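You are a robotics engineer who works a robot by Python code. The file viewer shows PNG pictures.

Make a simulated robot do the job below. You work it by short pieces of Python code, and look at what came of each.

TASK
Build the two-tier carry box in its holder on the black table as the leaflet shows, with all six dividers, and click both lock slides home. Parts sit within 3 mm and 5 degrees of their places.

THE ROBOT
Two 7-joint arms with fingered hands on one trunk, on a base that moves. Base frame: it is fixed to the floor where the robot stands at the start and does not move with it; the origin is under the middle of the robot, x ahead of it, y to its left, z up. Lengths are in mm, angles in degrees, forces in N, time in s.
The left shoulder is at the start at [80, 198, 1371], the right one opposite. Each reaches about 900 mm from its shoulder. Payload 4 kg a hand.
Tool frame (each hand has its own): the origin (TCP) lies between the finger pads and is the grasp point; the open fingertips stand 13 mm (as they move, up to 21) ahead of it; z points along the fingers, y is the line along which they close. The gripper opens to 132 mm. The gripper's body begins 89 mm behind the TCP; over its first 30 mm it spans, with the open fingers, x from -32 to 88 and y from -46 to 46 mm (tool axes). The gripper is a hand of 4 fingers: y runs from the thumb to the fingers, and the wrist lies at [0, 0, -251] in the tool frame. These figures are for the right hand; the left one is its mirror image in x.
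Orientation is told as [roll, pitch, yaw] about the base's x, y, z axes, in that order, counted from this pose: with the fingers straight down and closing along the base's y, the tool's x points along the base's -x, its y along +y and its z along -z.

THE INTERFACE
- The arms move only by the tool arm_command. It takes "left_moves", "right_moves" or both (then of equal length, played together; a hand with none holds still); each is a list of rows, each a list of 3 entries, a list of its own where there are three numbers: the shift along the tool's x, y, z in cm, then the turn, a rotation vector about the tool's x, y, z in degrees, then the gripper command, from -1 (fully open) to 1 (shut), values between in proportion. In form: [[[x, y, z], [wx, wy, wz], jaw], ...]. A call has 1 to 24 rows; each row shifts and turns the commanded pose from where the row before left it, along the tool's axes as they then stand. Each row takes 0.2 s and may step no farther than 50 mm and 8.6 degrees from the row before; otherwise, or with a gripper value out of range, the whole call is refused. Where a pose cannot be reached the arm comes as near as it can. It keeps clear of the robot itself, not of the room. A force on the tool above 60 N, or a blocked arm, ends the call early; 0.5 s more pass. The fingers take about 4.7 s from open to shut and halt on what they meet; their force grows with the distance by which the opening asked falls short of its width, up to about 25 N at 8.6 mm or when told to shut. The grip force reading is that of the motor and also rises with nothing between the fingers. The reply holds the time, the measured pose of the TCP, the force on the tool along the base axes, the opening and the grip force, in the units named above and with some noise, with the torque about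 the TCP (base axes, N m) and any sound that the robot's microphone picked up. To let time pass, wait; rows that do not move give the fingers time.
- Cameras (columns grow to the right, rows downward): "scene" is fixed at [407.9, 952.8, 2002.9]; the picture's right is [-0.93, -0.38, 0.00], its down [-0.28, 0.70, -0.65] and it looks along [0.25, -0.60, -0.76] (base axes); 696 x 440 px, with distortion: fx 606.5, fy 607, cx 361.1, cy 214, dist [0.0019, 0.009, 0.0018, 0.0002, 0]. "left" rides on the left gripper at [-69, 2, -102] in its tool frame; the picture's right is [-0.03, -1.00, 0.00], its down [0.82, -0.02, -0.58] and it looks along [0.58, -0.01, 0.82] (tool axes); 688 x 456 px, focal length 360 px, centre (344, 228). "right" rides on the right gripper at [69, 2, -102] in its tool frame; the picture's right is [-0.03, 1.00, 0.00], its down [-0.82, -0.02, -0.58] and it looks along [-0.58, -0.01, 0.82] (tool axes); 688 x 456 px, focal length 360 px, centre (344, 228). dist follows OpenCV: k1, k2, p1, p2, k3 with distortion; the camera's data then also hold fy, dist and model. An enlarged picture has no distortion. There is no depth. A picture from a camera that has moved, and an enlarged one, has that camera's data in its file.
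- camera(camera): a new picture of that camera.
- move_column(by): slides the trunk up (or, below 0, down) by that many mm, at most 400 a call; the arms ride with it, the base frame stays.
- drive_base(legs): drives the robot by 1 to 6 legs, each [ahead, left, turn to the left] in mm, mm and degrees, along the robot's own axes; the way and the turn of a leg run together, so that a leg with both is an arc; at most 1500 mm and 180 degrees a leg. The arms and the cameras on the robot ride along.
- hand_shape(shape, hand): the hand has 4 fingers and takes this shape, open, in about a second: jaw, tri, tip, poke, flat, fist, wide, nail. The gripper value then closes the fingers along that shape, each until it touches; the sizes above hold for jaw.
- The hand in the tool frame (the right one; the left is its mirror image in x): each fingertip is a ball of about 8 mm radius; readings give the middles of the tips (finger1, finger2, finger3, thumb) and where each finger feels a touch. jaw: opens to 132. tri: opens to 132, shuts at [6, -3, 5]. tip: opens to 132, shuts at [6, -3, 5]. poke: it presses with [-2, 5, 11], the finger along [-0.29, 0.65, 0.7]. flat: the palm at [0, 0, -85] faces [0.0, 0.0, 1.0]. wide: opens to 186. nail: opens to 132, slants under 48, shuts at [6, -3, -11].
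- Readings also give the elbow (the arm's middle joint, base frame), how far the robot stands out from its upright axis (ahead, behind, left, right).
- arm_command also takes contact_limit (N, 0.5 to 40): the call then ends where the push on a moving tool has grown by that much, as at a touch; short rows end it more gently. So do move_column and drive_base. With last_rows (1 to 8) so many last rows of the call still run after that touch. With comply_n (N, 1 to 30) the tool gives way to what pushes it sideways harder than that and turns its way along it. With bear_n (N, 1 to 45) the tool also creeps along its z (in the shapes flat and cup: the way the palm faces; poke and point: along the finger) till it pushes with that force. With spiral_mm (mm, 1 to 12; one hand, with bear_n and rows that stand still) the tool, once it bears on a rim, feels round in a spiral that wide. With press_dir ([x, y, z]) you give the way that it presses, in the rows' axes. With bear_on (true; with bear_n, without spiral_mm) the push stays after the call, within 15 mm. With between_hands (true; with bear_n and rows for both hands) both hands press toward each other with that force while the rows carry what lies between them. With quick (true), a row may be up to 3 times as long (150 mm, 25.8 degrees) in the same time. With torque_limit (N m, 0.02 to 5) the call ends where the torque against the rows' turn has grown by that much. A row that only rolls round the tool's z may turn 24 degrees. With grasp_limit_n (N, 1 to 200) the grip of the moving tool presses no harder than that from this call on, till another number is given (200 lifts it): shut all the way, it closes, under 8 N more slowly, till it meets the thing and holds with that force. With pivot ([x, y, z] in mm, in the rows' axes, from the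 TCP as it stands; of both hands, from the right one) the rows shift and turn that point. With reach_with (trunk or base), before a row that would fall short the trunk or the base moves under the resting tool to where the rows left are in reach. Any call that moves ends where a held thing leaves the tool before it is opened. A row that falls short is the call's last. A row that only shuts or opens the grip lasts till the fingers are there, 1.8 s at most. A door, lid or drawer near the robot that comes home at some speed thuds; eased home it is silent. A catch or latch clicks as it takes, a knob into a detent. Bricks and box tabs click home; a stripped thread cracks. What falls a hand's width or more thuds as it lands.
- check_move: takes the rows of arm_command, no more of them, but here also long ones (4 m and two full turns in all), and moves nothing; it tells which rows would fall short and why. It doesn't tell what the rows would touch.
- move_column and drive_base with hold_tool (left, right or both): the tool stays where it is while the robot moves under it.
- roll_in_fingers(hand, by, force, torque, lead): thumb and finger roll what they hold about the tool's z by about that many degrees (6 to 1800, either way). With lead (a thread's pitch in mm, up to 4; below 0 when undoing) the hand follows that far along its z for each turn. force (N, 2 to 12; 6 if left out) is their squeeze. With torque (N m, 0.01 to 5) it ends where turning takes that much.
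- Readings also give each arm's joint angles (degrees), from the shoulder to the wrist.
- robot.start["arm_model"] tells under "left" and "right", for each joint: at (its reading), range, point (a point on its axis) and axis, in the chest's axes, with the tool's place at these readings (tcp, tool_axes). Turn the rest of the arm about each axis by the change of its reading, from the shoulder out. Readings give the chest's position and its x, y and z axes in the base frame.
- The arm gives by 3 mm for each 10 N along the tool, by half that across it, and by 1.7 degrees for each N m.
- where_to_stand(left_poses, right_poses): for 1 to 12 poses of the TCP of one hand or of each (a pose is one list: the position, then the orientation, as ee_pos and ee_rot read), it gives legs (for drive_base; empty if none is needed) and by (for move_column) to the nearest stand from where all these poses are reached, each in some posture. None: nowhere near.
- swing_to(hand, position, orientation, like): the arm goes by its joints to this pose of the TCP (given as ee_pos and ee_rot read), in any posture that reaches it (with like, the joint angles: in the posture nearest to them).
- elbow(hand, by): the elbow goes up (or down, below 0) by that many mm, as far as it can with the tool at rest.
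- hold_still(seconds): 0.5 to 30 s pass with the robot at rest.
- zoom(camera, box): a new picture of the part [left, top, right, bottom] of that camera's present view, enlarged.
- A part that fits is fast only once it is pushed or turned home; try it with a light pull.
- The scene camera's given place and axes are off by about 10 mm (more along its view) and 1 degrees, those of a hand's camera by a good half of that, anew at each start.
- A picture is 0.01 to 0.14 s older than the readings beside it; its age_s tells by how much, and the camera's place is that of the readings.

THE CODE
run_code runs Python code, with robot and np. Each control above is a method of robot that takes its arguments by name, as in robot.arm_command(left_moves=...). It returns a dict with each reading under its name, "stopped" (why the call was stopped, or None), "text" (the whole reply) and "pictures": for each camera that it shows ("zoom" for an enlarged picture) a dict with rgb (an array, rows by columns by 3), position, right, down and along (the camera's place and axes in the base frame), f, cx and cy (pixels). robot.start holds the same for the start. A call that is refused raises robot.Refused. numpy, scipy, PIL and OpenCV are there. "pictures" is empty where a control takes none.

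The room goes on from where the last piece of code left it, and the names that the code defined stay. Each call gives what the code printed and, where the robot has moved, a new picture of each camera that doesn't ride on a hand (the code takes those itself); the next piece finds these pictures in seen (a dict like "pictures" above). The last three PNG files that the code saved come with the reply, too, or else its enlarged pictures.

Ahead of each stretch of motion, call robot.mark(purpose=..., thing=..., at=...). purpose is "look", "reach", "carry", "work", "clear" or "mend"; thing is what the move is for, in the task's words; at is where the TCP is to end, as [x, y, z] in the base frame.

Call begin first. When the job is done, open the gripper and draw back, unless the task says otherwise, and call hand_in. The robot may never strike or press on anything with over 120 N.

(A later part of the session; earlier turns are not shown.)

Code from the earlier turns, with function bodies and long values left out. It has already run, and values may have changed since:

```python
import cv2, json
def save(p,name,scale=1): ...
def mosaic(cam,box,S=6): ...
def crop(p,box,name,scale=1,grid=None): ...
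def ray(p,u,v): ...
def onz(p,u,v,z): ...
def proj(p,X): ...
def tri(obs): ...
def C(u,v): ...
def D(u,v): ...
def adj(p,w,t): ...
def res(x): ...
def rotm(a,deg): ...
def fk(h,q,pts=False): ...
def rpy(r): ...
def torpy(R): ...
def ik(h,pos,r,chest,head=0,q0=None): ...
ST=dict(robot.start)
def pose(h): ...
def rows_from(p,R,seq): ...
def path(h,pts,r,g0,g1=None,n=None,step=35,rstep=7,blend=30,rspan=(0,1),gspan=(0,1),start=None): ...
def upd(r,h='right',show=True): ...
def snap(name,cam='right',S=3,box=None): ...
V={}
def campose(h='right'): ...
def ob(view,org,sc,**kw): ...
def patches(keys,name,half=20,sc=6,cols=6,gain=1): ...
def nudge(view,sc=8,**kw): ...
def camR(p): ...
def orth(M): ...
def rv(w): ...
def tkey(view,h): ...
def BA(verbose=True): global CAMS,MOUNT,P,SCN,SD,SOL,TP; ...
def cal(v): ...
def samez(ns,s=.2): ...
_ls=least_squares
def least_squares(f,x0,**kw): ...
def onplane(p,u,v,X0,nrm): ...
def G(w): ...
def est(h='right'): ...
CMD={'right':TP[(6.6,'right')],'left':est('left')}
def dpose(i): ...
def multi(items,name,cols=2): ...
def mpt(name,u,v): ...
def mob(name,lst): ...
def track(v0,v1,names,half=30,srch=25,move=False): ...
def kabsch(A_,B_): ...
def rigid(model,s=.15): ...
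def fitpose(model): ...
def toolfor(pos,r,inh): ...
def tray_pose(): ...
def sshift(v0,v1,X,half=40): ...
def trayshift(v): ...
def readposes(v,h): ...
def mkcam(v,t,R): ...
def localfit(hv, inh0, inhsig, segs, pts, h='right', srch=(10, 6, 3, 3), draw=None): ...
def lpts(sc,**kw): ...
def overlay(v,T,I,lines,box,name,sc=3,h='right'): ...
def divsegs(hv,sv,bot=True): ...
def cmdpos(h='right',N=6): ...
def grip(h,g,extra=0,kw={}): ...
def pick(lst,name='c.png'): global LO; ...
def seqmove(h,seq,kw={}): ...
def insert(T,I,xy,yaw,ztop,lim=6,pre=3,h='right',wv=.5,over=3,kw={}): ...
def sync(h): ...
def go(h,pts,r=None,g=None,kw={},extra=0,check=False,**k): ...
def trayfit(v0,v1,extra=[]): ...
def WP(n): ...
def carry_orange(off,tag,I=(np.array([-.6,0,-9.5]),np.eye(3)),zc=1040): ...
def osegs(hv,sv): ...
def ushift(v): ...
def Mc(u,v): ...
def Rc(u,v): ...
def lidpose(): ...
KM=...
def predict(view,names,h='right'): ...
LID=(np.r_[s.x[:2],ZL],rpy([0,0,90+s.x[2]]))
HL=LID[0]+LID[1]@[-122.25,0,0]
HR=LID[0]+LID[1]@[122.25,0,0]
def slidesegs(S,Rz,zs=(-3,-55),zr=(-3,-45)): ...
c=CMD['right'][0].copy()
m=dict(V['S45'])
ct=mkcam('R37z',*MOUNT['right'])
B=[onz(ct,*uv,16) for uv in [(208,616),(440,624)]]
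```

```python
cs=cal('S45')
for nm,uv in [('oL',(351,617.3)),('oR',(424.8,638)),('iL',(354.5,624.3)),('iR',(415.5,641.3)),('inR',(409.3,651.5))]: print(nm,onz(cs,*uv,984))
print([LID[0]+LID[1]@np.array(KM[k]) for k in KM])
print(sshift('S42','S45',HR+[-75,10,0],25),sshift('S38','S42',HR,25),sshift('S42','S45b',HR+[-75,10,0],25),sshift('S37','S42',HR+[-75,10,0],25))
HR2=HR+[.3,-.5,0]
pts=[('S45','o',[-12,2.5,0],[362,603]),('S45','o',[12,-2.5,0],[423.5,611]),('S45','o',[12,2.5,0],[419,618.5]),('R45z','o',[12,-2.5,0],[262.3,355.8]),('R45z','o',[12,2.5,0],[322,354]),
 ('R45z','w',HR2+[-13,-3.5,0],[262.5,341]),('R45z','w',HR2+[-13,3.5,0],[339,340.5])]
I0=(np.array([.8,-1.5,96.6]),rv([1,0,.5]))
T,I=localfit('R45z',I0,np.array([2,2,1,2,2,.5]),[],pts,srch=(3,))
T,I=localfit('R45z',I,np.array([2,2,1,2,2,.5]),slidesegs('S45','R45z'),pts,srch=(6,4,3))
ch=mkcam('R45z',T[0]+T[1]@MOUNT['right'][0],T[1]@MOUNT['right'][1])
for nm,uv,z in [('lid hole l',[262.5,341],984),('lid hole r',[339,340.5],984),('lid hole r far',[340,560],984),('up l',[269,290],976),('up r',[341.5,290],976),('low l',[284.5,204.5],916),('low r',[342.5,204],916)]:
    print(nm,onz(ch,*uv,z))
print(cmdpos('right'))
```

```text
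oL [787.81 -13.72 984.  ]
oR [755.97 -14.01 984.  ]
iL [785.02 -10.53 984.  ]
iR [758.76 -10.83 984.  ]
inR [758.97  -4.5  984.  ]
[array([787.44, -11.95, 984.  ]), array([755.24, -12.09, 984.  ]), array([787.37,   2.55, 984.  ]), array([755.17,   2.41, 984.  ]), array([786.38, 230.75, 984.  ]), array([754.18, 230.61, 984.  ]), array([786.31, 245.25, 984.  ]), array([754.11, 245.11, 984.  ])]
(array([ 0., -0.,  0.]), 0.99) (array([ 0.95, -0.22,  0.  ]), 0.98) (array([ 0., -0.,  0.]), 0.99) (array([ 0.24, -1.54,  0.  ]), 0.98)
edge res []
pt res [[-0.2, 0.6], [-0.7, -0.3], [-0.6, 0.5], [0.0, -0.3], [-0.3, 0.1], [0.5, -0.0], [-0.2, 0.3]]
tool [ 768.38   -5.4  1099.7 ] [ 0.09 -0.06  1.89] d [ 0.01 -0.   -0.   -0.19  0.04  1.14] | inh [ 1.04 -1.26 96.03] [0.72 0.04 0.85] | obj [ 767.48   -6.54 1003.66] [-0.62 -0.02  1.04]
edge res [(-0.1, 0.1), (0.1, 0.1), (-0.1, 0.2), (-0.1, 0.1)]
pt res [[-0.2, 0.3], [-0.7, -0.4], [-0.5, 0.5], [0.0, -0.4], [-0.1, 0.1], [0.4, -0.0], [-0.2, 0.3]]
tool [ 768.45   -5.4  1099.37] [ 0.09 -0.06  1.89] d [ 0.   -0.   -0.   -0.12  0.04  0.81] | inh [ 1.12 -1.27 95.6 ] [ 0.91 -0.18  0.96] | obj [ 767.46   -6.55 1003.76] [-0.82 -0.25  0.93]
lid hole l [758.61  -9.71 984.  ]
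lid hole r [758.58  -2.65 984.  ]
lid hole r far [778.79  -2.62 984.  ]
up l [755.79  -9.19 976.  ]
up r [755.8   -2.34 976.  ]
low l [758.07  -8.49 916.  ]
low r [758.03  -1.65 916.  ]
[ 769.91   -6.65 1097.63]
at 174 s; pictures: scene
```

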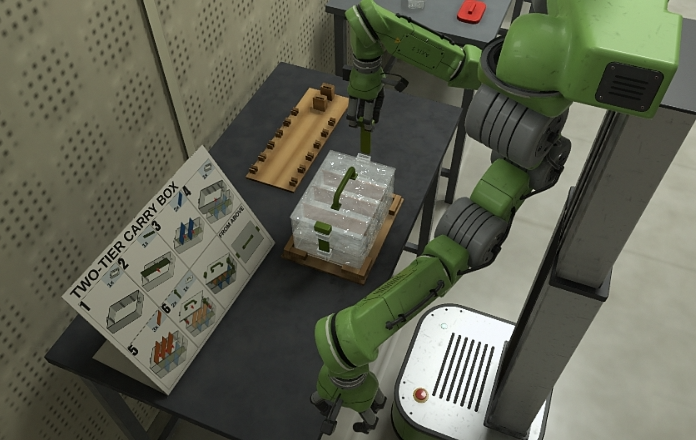

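```python
I=(np.array([1.05,-1.27,96.0]),rv([1.0,0,.5]));T=(np.array([768.45,-5.4,1099.1]),T[1]);I2=I
robot.mark(purpose='work',thing='lock slide',at=[772.3,-6.,1000.])
r=insert(T,I,[771.25,-5.65],.3,901.5,lim=6,wv=.3,over=0)
print([l for l in r['text'].split('\n') if l.startswith(('heard','stopp','right_f','right_m'))])
snap('R46z','right',4,[250,40,430,260]);snap('S46','scene',6,[300,70,420,230]);snap('S46b','scene',6,[270,150,420,290])
save(V['R46z']['rgb'],'a.png');save(V['S46']['rgb'],'b.png')
```

```text
t 178.7 stopped: stopped in row 22 (right hand): the force on the tool changed by as much as was asked; the commanded pose now lies on the row's line, as far along as the tool got | right [772.8, -6.9, 998.3] [0.9, 0.0, 1.2] F [-0.6, 1.6, -3.0] T [-0.02, 0.03, -0.01] open 14.3 grip 23.9
    {'right_touch': [[17.9, 10.2, 4.1], [-16.2, 8.6, 3.7], [-17.5, -8.2, 4.5], [18.7, -8.3, 4.3]], "right joints allow a turn about the tool's z of": [130.0, -230.0], 'heard': 'snap', 'stopped in row 22 (right hand)': "the force on the tool changed by as much as was asked; the commanded pose now lies on the row's line, as far along as the tool got"}
   est [772.53  -6.54 998.88] [0.9  0.01 1.19] cmd [ 772.91   -6.86 1002.76] [ 1.  -0.   0.8]
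part [771.47  -6.33 902.87] wanted [771.25, -5.65] 901.5
['right_force: [-0.6, 1.6, -3.0]', 'right_finger_force: 23.9', 'right_fingertips: [[17.9, 14.3, 4.3], [-17.7, 14.6, 3.7], [-17.9, -13.7, 4.9], [19.3, -12.7, 4.0]]', 'heard: snap', "stopped in row 22 (right hand): the force on the tool changed by as much as was asked; the commanded pose now lies on the row's line, as far along as the tool got"]
at 179 s; pictures: scene, a.png, b.png
```

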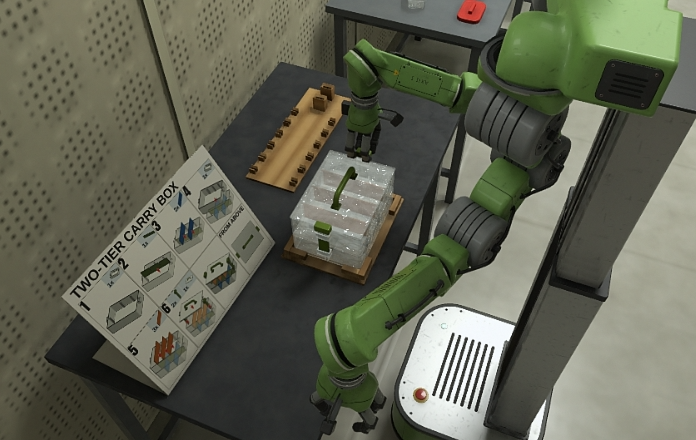

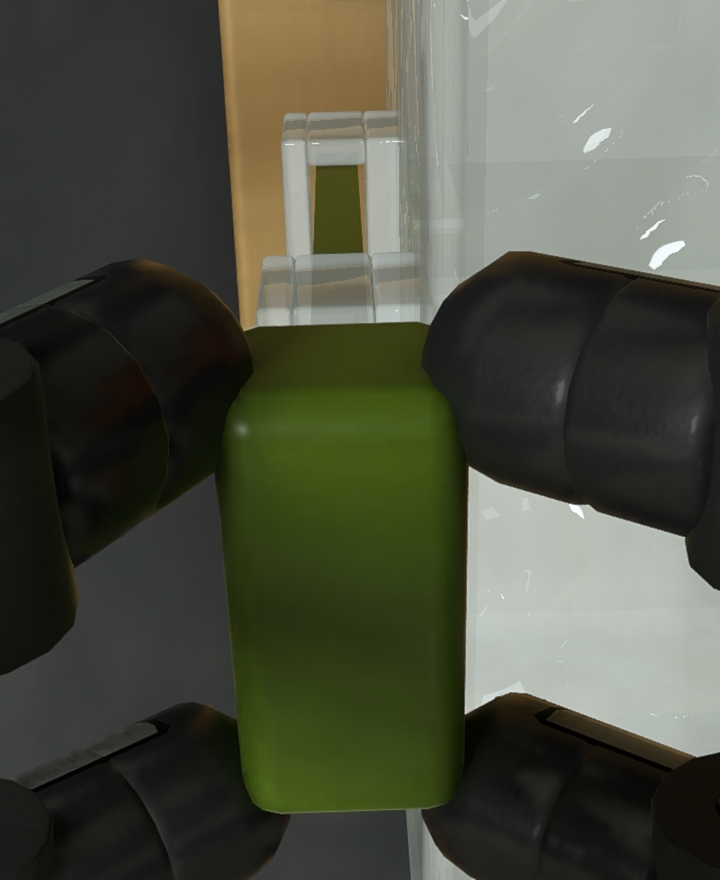

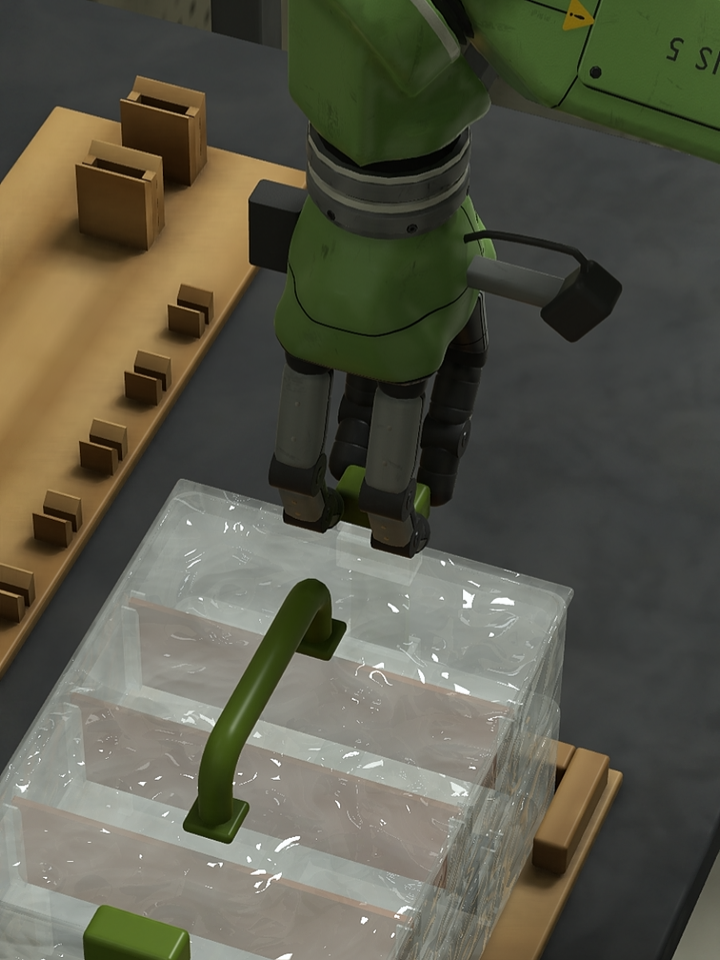

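```python
p,R=CMD['right']
r=seqmove('right',[(np.array([p[0],p[1]+.3,z]),R,1) for z in (1000.8,999.2,998.3)],dict(contact_limit=10))
print([l for l in r['text'].split('\n') if l.startswith(('heard','stopp','right_f','right_m'))])
snap('R47z','right',4,[250,40,430,260]);snap('S47','scene',6,[270,130,420,290])
save(np.hstack([V['R46z']['rgb'],V['R47z']['rgb']]),'a.png')
for X in (HR+[-75,10,0],HR+[75,10,0],HL+[-75,-10,0],HL+[75,-10,0]):
    print(sshift('S37','S47',X,25),sshift('S42','S47',X,25),sshift('S46b','S47',X,25))
```

```text
t 179.8 stopped: None | right [772.3, -6.8, 998.2] [0.9, -0.2, 1.2] F [1.2, -0.9, 2.6] T [0.01, 0.02, 0.0] open 14.5 grip 21.2
    {'right_touch': [[18.5, 9.8, 3.6], [-16.9, 8.2, 4.0], [-16.0, -8.5, 4.9], [17.6, -8.0, 4.7]], "right joints allow a turn about the tool's z of": [130.0, -240.0]}
   est [771.69  -6.77 998.47] [ 0.86 -0.21  1.1 ] cmd [772.86  -6.43 998.25] [ 1.  -0.   0.8]
['right_force: [1.2, -0.9, 2.6]', 'right_finger_force: 21.2', 'right_fingertips: [[17.9, 14.3, 4.3], [-17.7, 14.6, 3.7], [-17.9, -13.7, 4.9], [18.1, -13.1, 3.8]]']
(array([ 0.61, -1.68,  0.  ]), 0.99) (array([ 0.14, -0.09,  0.  ]), 0.98) (array([-0.28,  0.18,  0.  ]), 0.99)
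(array([-4.62,  2.31,  0.  ]), 0.16) (array([ 0.24, -0.06,  0.  ]), 0.71) (array([-0.24,  0.06,  0.  ]), 0.68)
(array([-0.41, -1.63,  0.  ]), 0.95) (array([ 0.25, -0.14,  0.  ]), 0.98) (array([-0.04,  0.1 ,  0.  ]), 0.99)
(array([-0.4 , -1.07,  0.  ]), 0.98) (array([ 0.22, -0.04,  0.  ]), 0.99) (array([-0.05,  0.11,  0.  ]), 0.99)
at 180 s; pictures: scene, a.png
```

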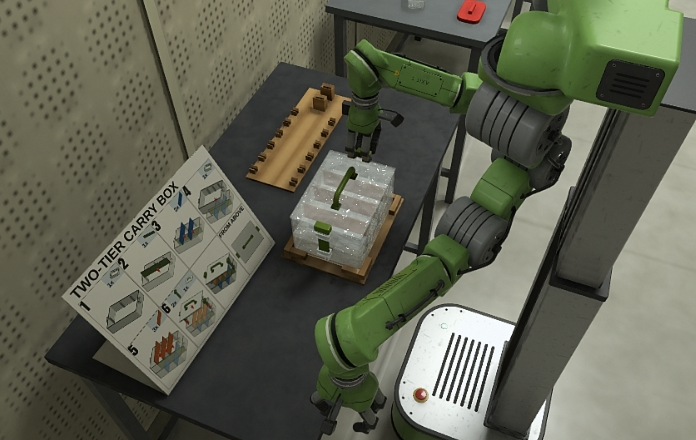

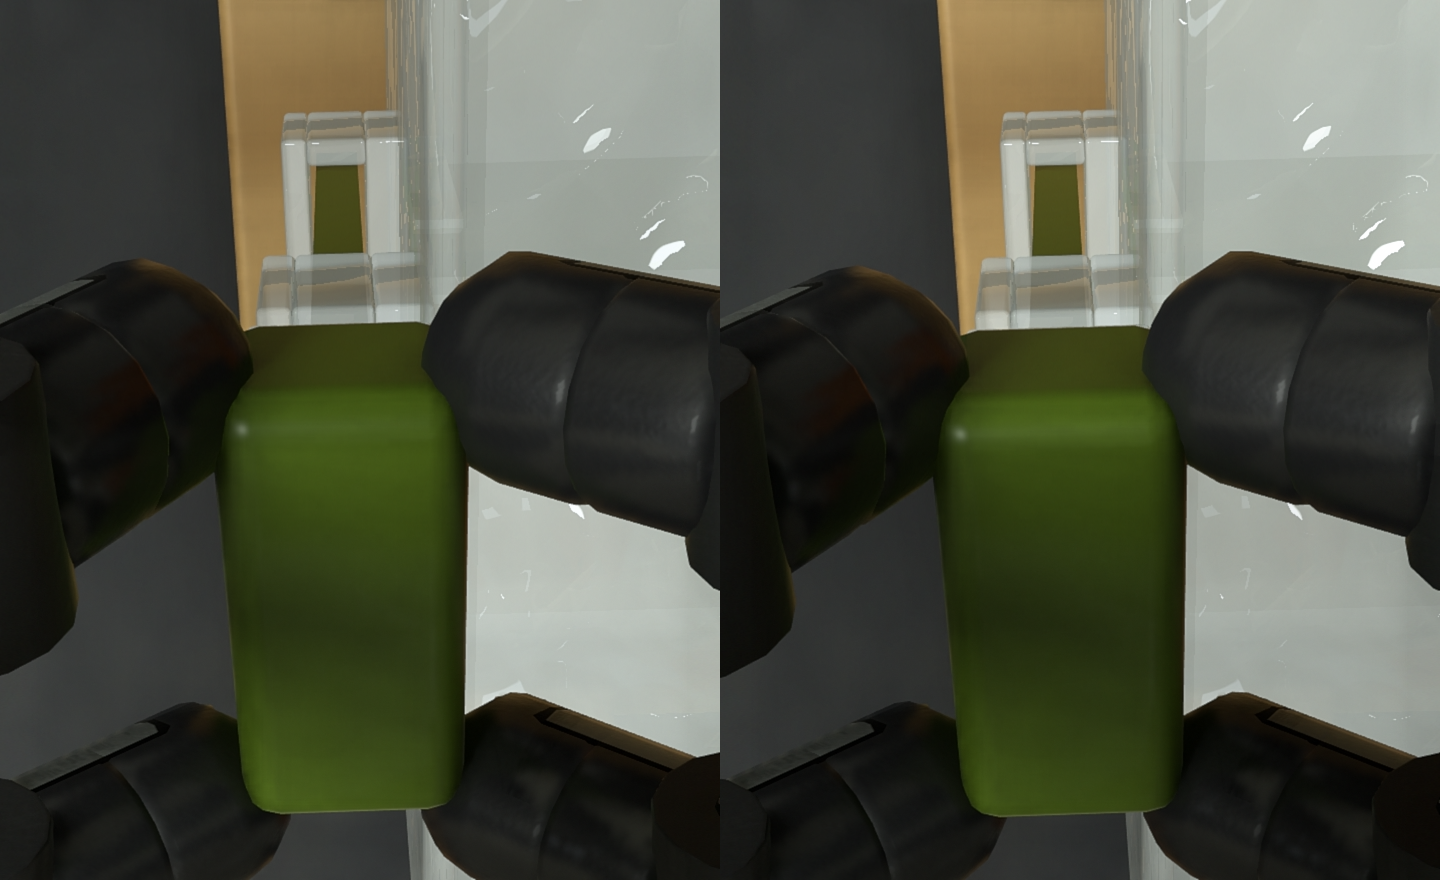

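```python
p=CMD['right'][0].copy()
robot.mark(purpose='clear',thing='lock slide',at=[775.,-150.,1085.])
go('right',[[p[0],p[1]-.5,1050],[775,-150,1085]],[0,0,0],None,blend=30,n=10,check=True)
grip('right',G(26))
if ST['right_opening']>21:
    r=go('right',[[p[0],p[1]-.5,1050],[775,-150,1085]],[0,0,0],G(66),blend=30,n=10,gspan=(.3,1),extra=1)
    snap('R48');snap('S48','scene',6,[270,130,420,290]);snap('SF','scene',2)
    save(cv2.resize(V['R48']['rgb'],None,fx=.6,fy=.6,interpolation=cv2.INTER_AREA),'a.png');save(V['S48']['rgb'],'b.png');save(V['SF']['rgb'],'c.png')
```

```text
10 every row is in reach
right fingertips at the last pose, as now bent (base frame): [[757.0, -136.0, 1081.0], [793.0, -136.0, 1081.0], [794.0, -163.0, 1080.0], [758.0, -163.0, 1081.0]]
t 181.3 stopped: None | right [772.9, -6.3, 998.5] [0.9, -0.1, 1.2] F [0.4, 0.3, 0.2] T [0.05, -0.03, -0.01] open 26.8 grip 0.1
    {'left_mean force': [0.15, -0.14, 0.1], 'right_mean force': [0.41, -0.29, 1.58], "right joints allow a turn about the tool's z of": [130.0, -240.0]}
t 183.8 stopped: None | right [774.9, -150.5, 1086.0] [0.0, 0.2, 0.2] F [-0.3, 0.0, -0.1] T [0.0, -0.03, 0.04] open 65.0 grip 0.1
    {"right joints allow a turn about the tool's z of": [150.0, -190.0]}
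   rows 11 est [ 775.01 -149.84 1085.97] [0.01 0.21 0.22] err [0.01 0.16 0.97] chest z 1430.4 J [3.0, -39.6, 93.7, 62.7, 109.9, 159.6, 17.1]
at 184 s; pictures: scene, a.png, b.png, c.png
```

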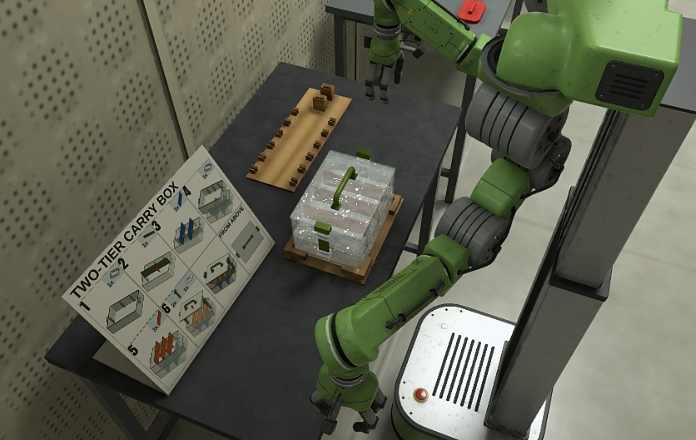

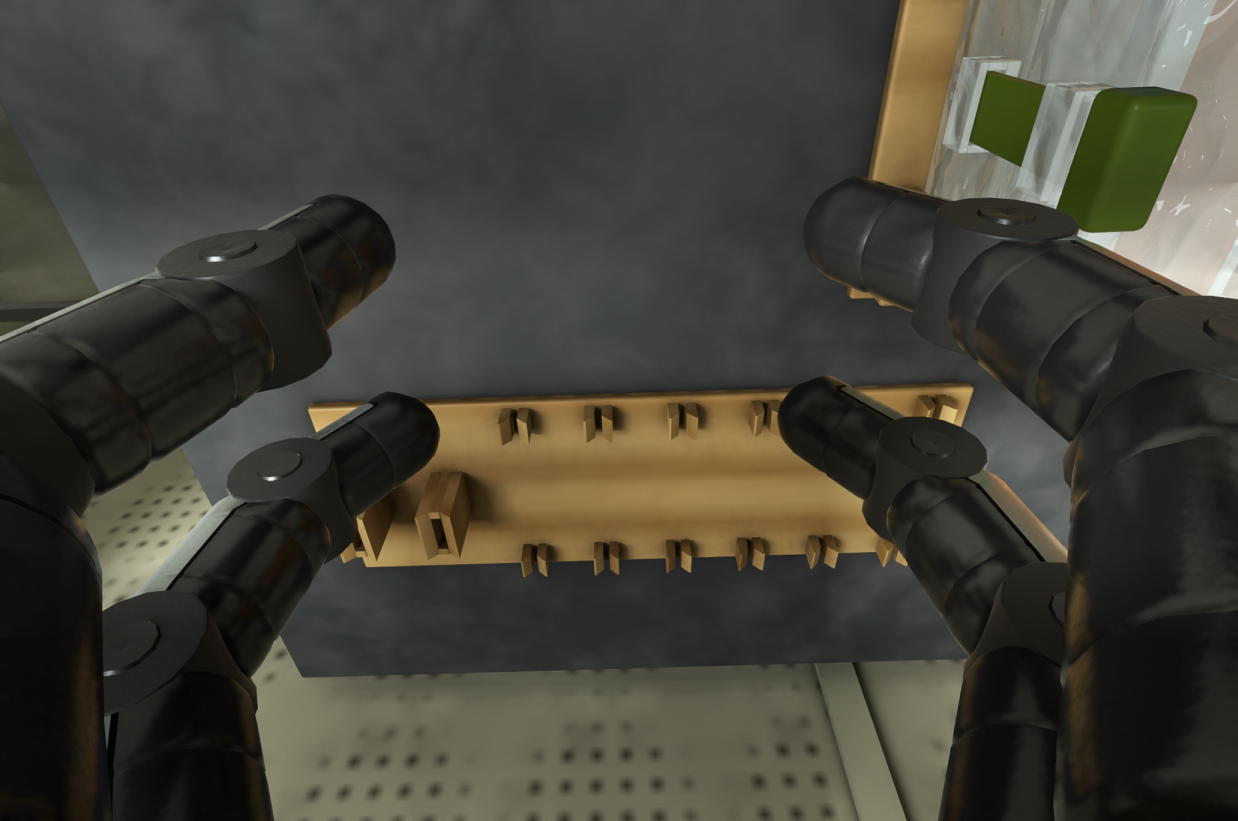

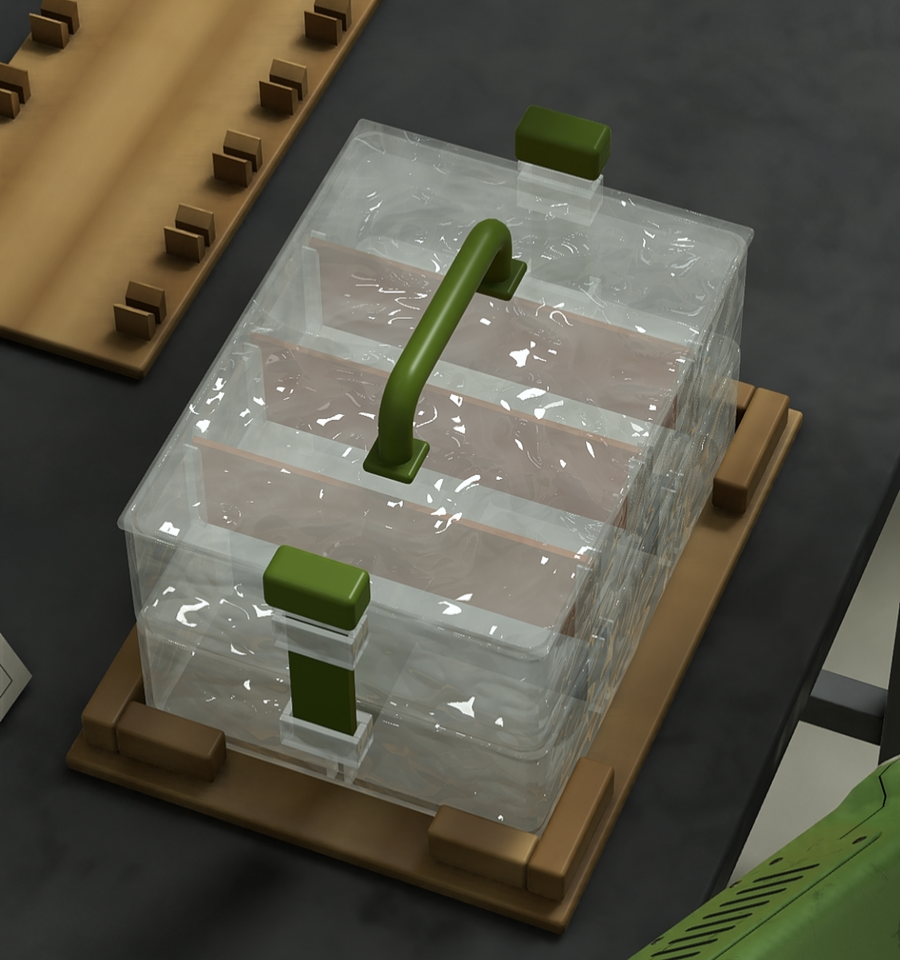

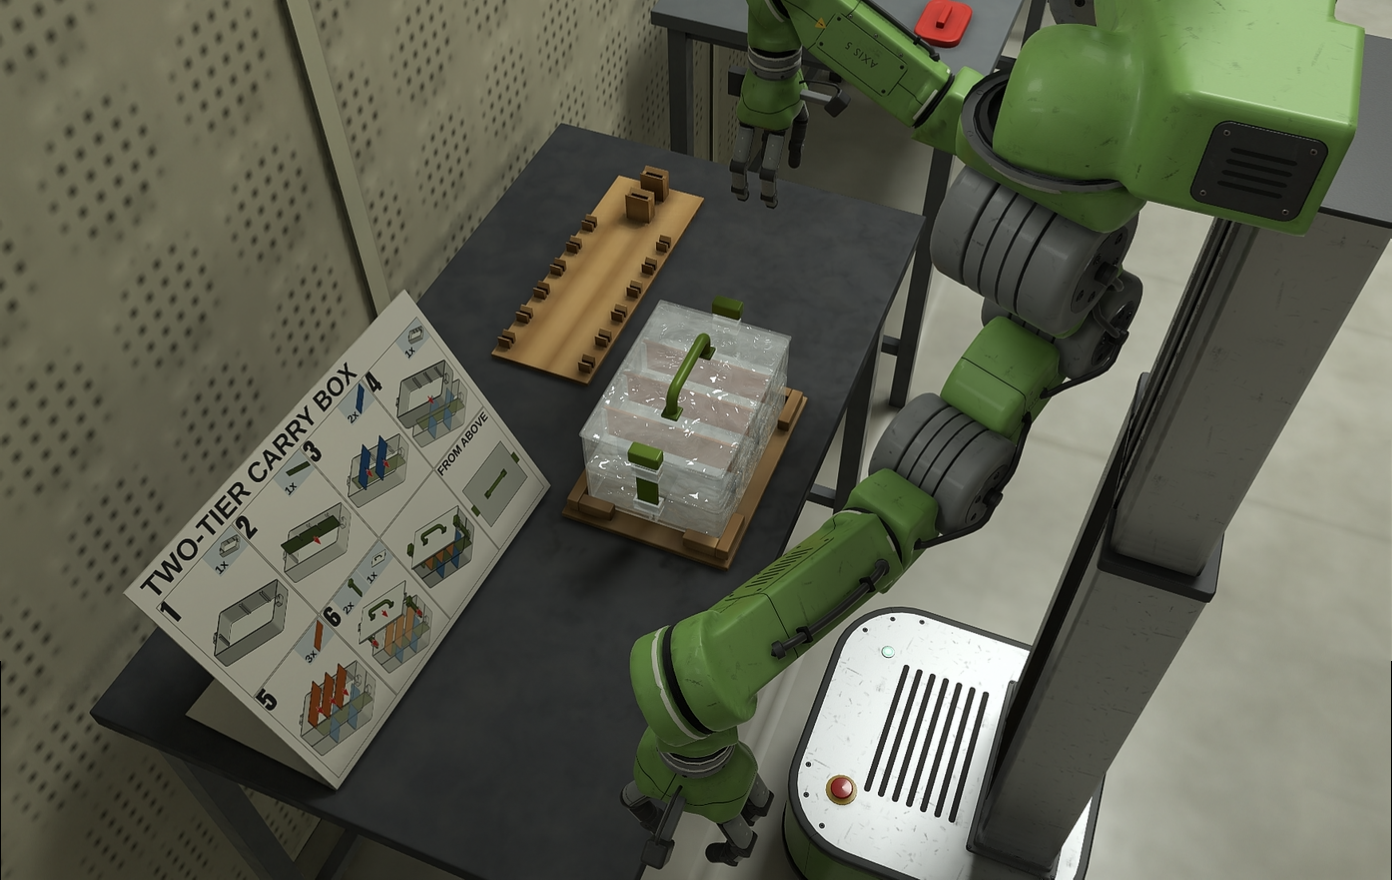

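```python
for nm,X in [('low loop',HL+[0,0,-72]),('holder FL',np.array([850,245,875.])),('holder FR',np.array([690,240,880.])),('lid corner',HL+[-75,-10,0]),('handle',np.array([771,170,990.]))]:
    print(nm,sshift('S37','S48',X,35))
cs=cal('S48');im=cv2.resize(V['S48']['rgb'],None,fx=4,fy=4,interpolation=cv2.INTER_CUBIC);out=[]
import itertools
def headsil(c_,cen):
    ang=[np.array([np.cos(a)*np.cos(b),np.sin(a)*np.cos(b),np.sin(b)]) for a in np.linspace(0,6.28,24) for b in np.linspace(-1.57,1.57,9)]
    X=np.array([cen+np.array(s)*[15.5,6.5,6]+2.5*d for s in itertools.product([-1,1],repeat=3) for d in ang])
    return proj(c_,X)
for cen in ([770,238.3,992.5],[771.6,-6.6,992.5]):
    uv=(headsil(cs,np.array(cen))+.5)*4-.5;cv2.polylines(im,[cv2.convexHull(uv.astype(np.int32))],True,(255,0,255),1);c0=uv.mean(0).astype(int)
    out.append(im[c0[1]-250:c0[1]+350,c0[0]-300:c0[0]+300])
save(np.hstack(out),'a.png')
im=V['R48']['rgb'].copy();uv=headsil(cal('R48'),np.array([771.6,-6.6,992.5]));cv2.polylines(im,[cv2.convexHull(uv.astype(np.int32))],True,(255,0,255),1)
save(cv2.resize(im[40:440,1520:2040],None,fx=2,fy=2),'b.png')
```

```text
low loop (array([-0.63, -1.14,  0.  ]), 0.37)
holder FL (array([-0.18, -0.07,  0.  ]), 0.93)
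holder FR (array([-0.04, -0.14,  0.  ]), 0.91)
lid corner (array([-0.32, -1.6 ,  0.  ]), 0.94)
handle (array([-0.17, -1.26,  0.  ]), 0.87)
at 184 s; pictures: a.png, b.png
```

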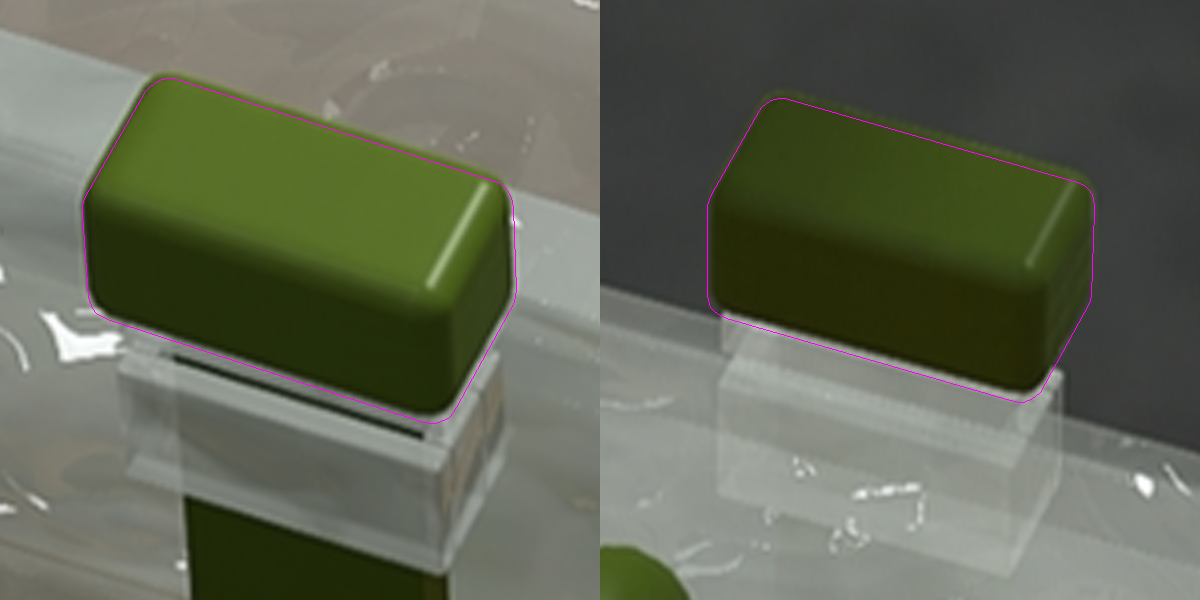

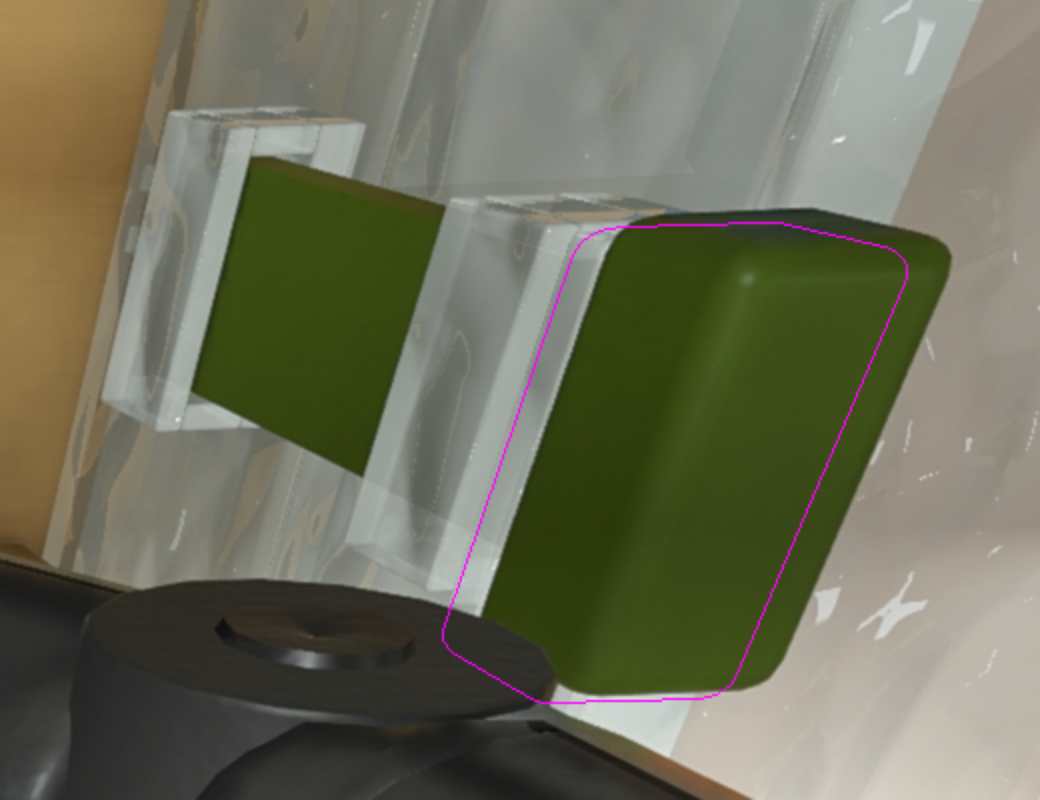

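```python
c0=cal('R48')
W=np.array([[755.3,-12.4,900],[755.3,-12.4,916],[787.3,-12.2,916],[787.3,-12.2,900],[755.6,-13,960],[755.6,-13,976],[787.6,-12.8,976],[787.6,-12.8,960]])
U=np.array([[1605,95.5],[1635,103],[1600,255.5],[1571.5,241],[1745,139],[1794,153],[1734,334],[1693.5,311.5]])
print((U-proj(c0,W)).round(1))
s=_ls(lambda d:np.r_[(proj(c0,W+d)-U).ravel()/1.5,d/3],np.zeros(3));print('offset',s.x,s.fun.round(1))
im=V['R48']['rgb'].copy();uv=headsil(c0,np.array([771.6,-6.4,992.5])+s.x);cv2.polylines(im,[cv2.convexHull(uv.astype(np.int32))],True,(255,0,255),1)
for z in (984,981):
    q=proj(c0,np.array([[755.8,-13.3,z],[787.8,-13.1,z]])+s.x).astype(int);cv2.line(im,tuple(q[0]),tuple(q[1]),(255,0,0),1)
save(cv2.resize(im[40:440,1520:2040],None,fx=2,fy=2),'b.png')
snap('R48z','right',6,[570,35,650,125]);m=V['R48z']['rgb'];save(cv2.resize(m,None,fx=2,fy=2,interpolation=cv2.INTER_CUBIC),'a.png')
```

```text
[[ 6.1 -4.9]
 [ 3.8 -6.4]
 [ 6.7 -5.5]
 [ 6.5 -4.2]
 [ 7.2 -3.2]
 [ 5.9 -3.5]
 [ 6.5 -5.9]
 [ 8.6 -4.3]]
offset [-0.58  1.84 -1.37] [-0.1  0.7  1.6  1.6 -0.6  0.8 -0.5  0.1 -0.2 -1.1  0.9 -1.2  0.1  0.3
 -1.4 -0.5 -0.2  0.6 -0.5]
at 184 s; pictures: b.png, a.png
```

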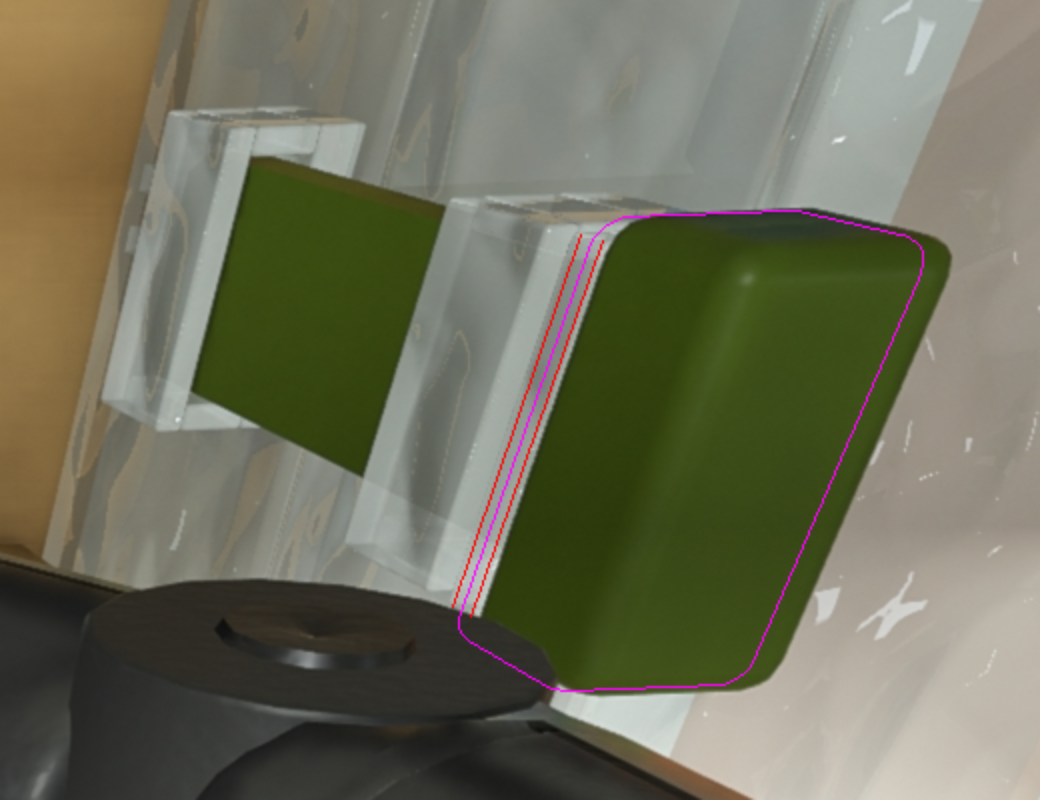

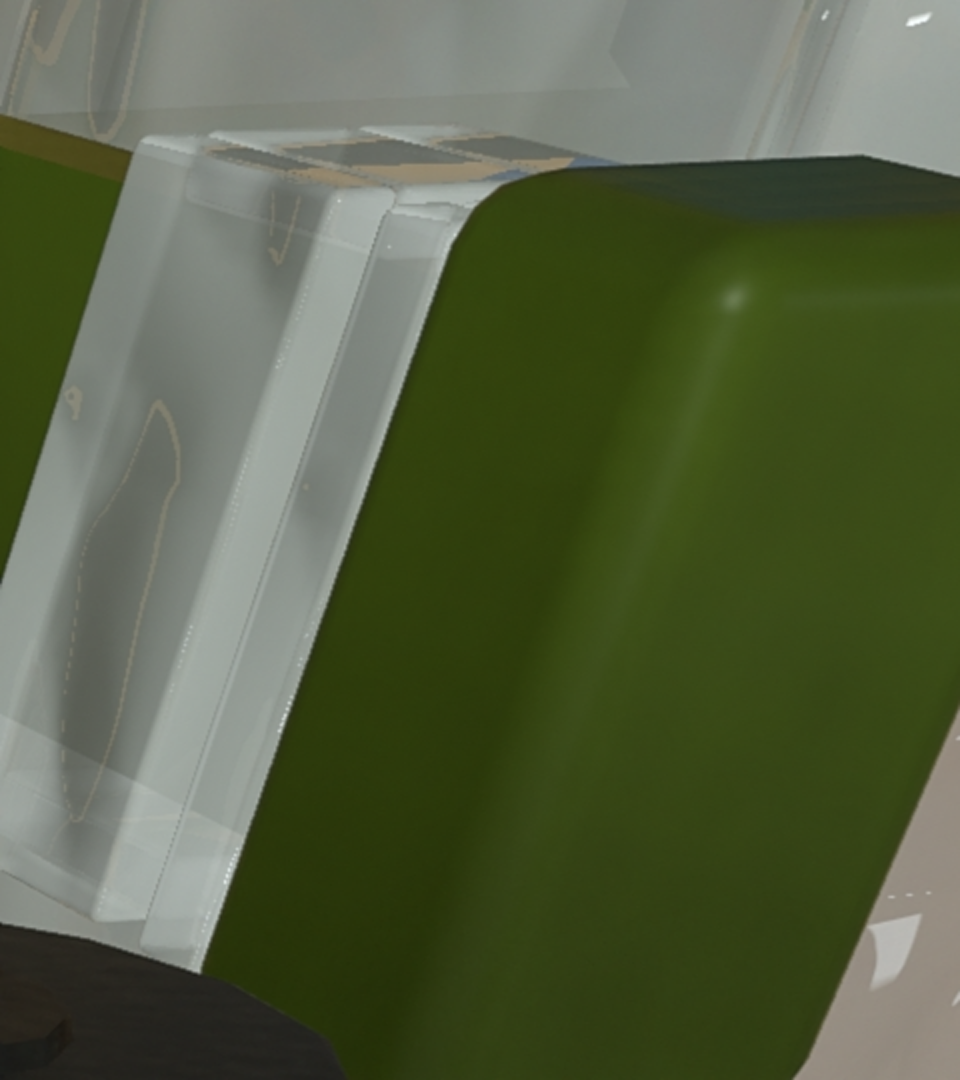

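Request:
hand_in()

```text
Handed in.
```

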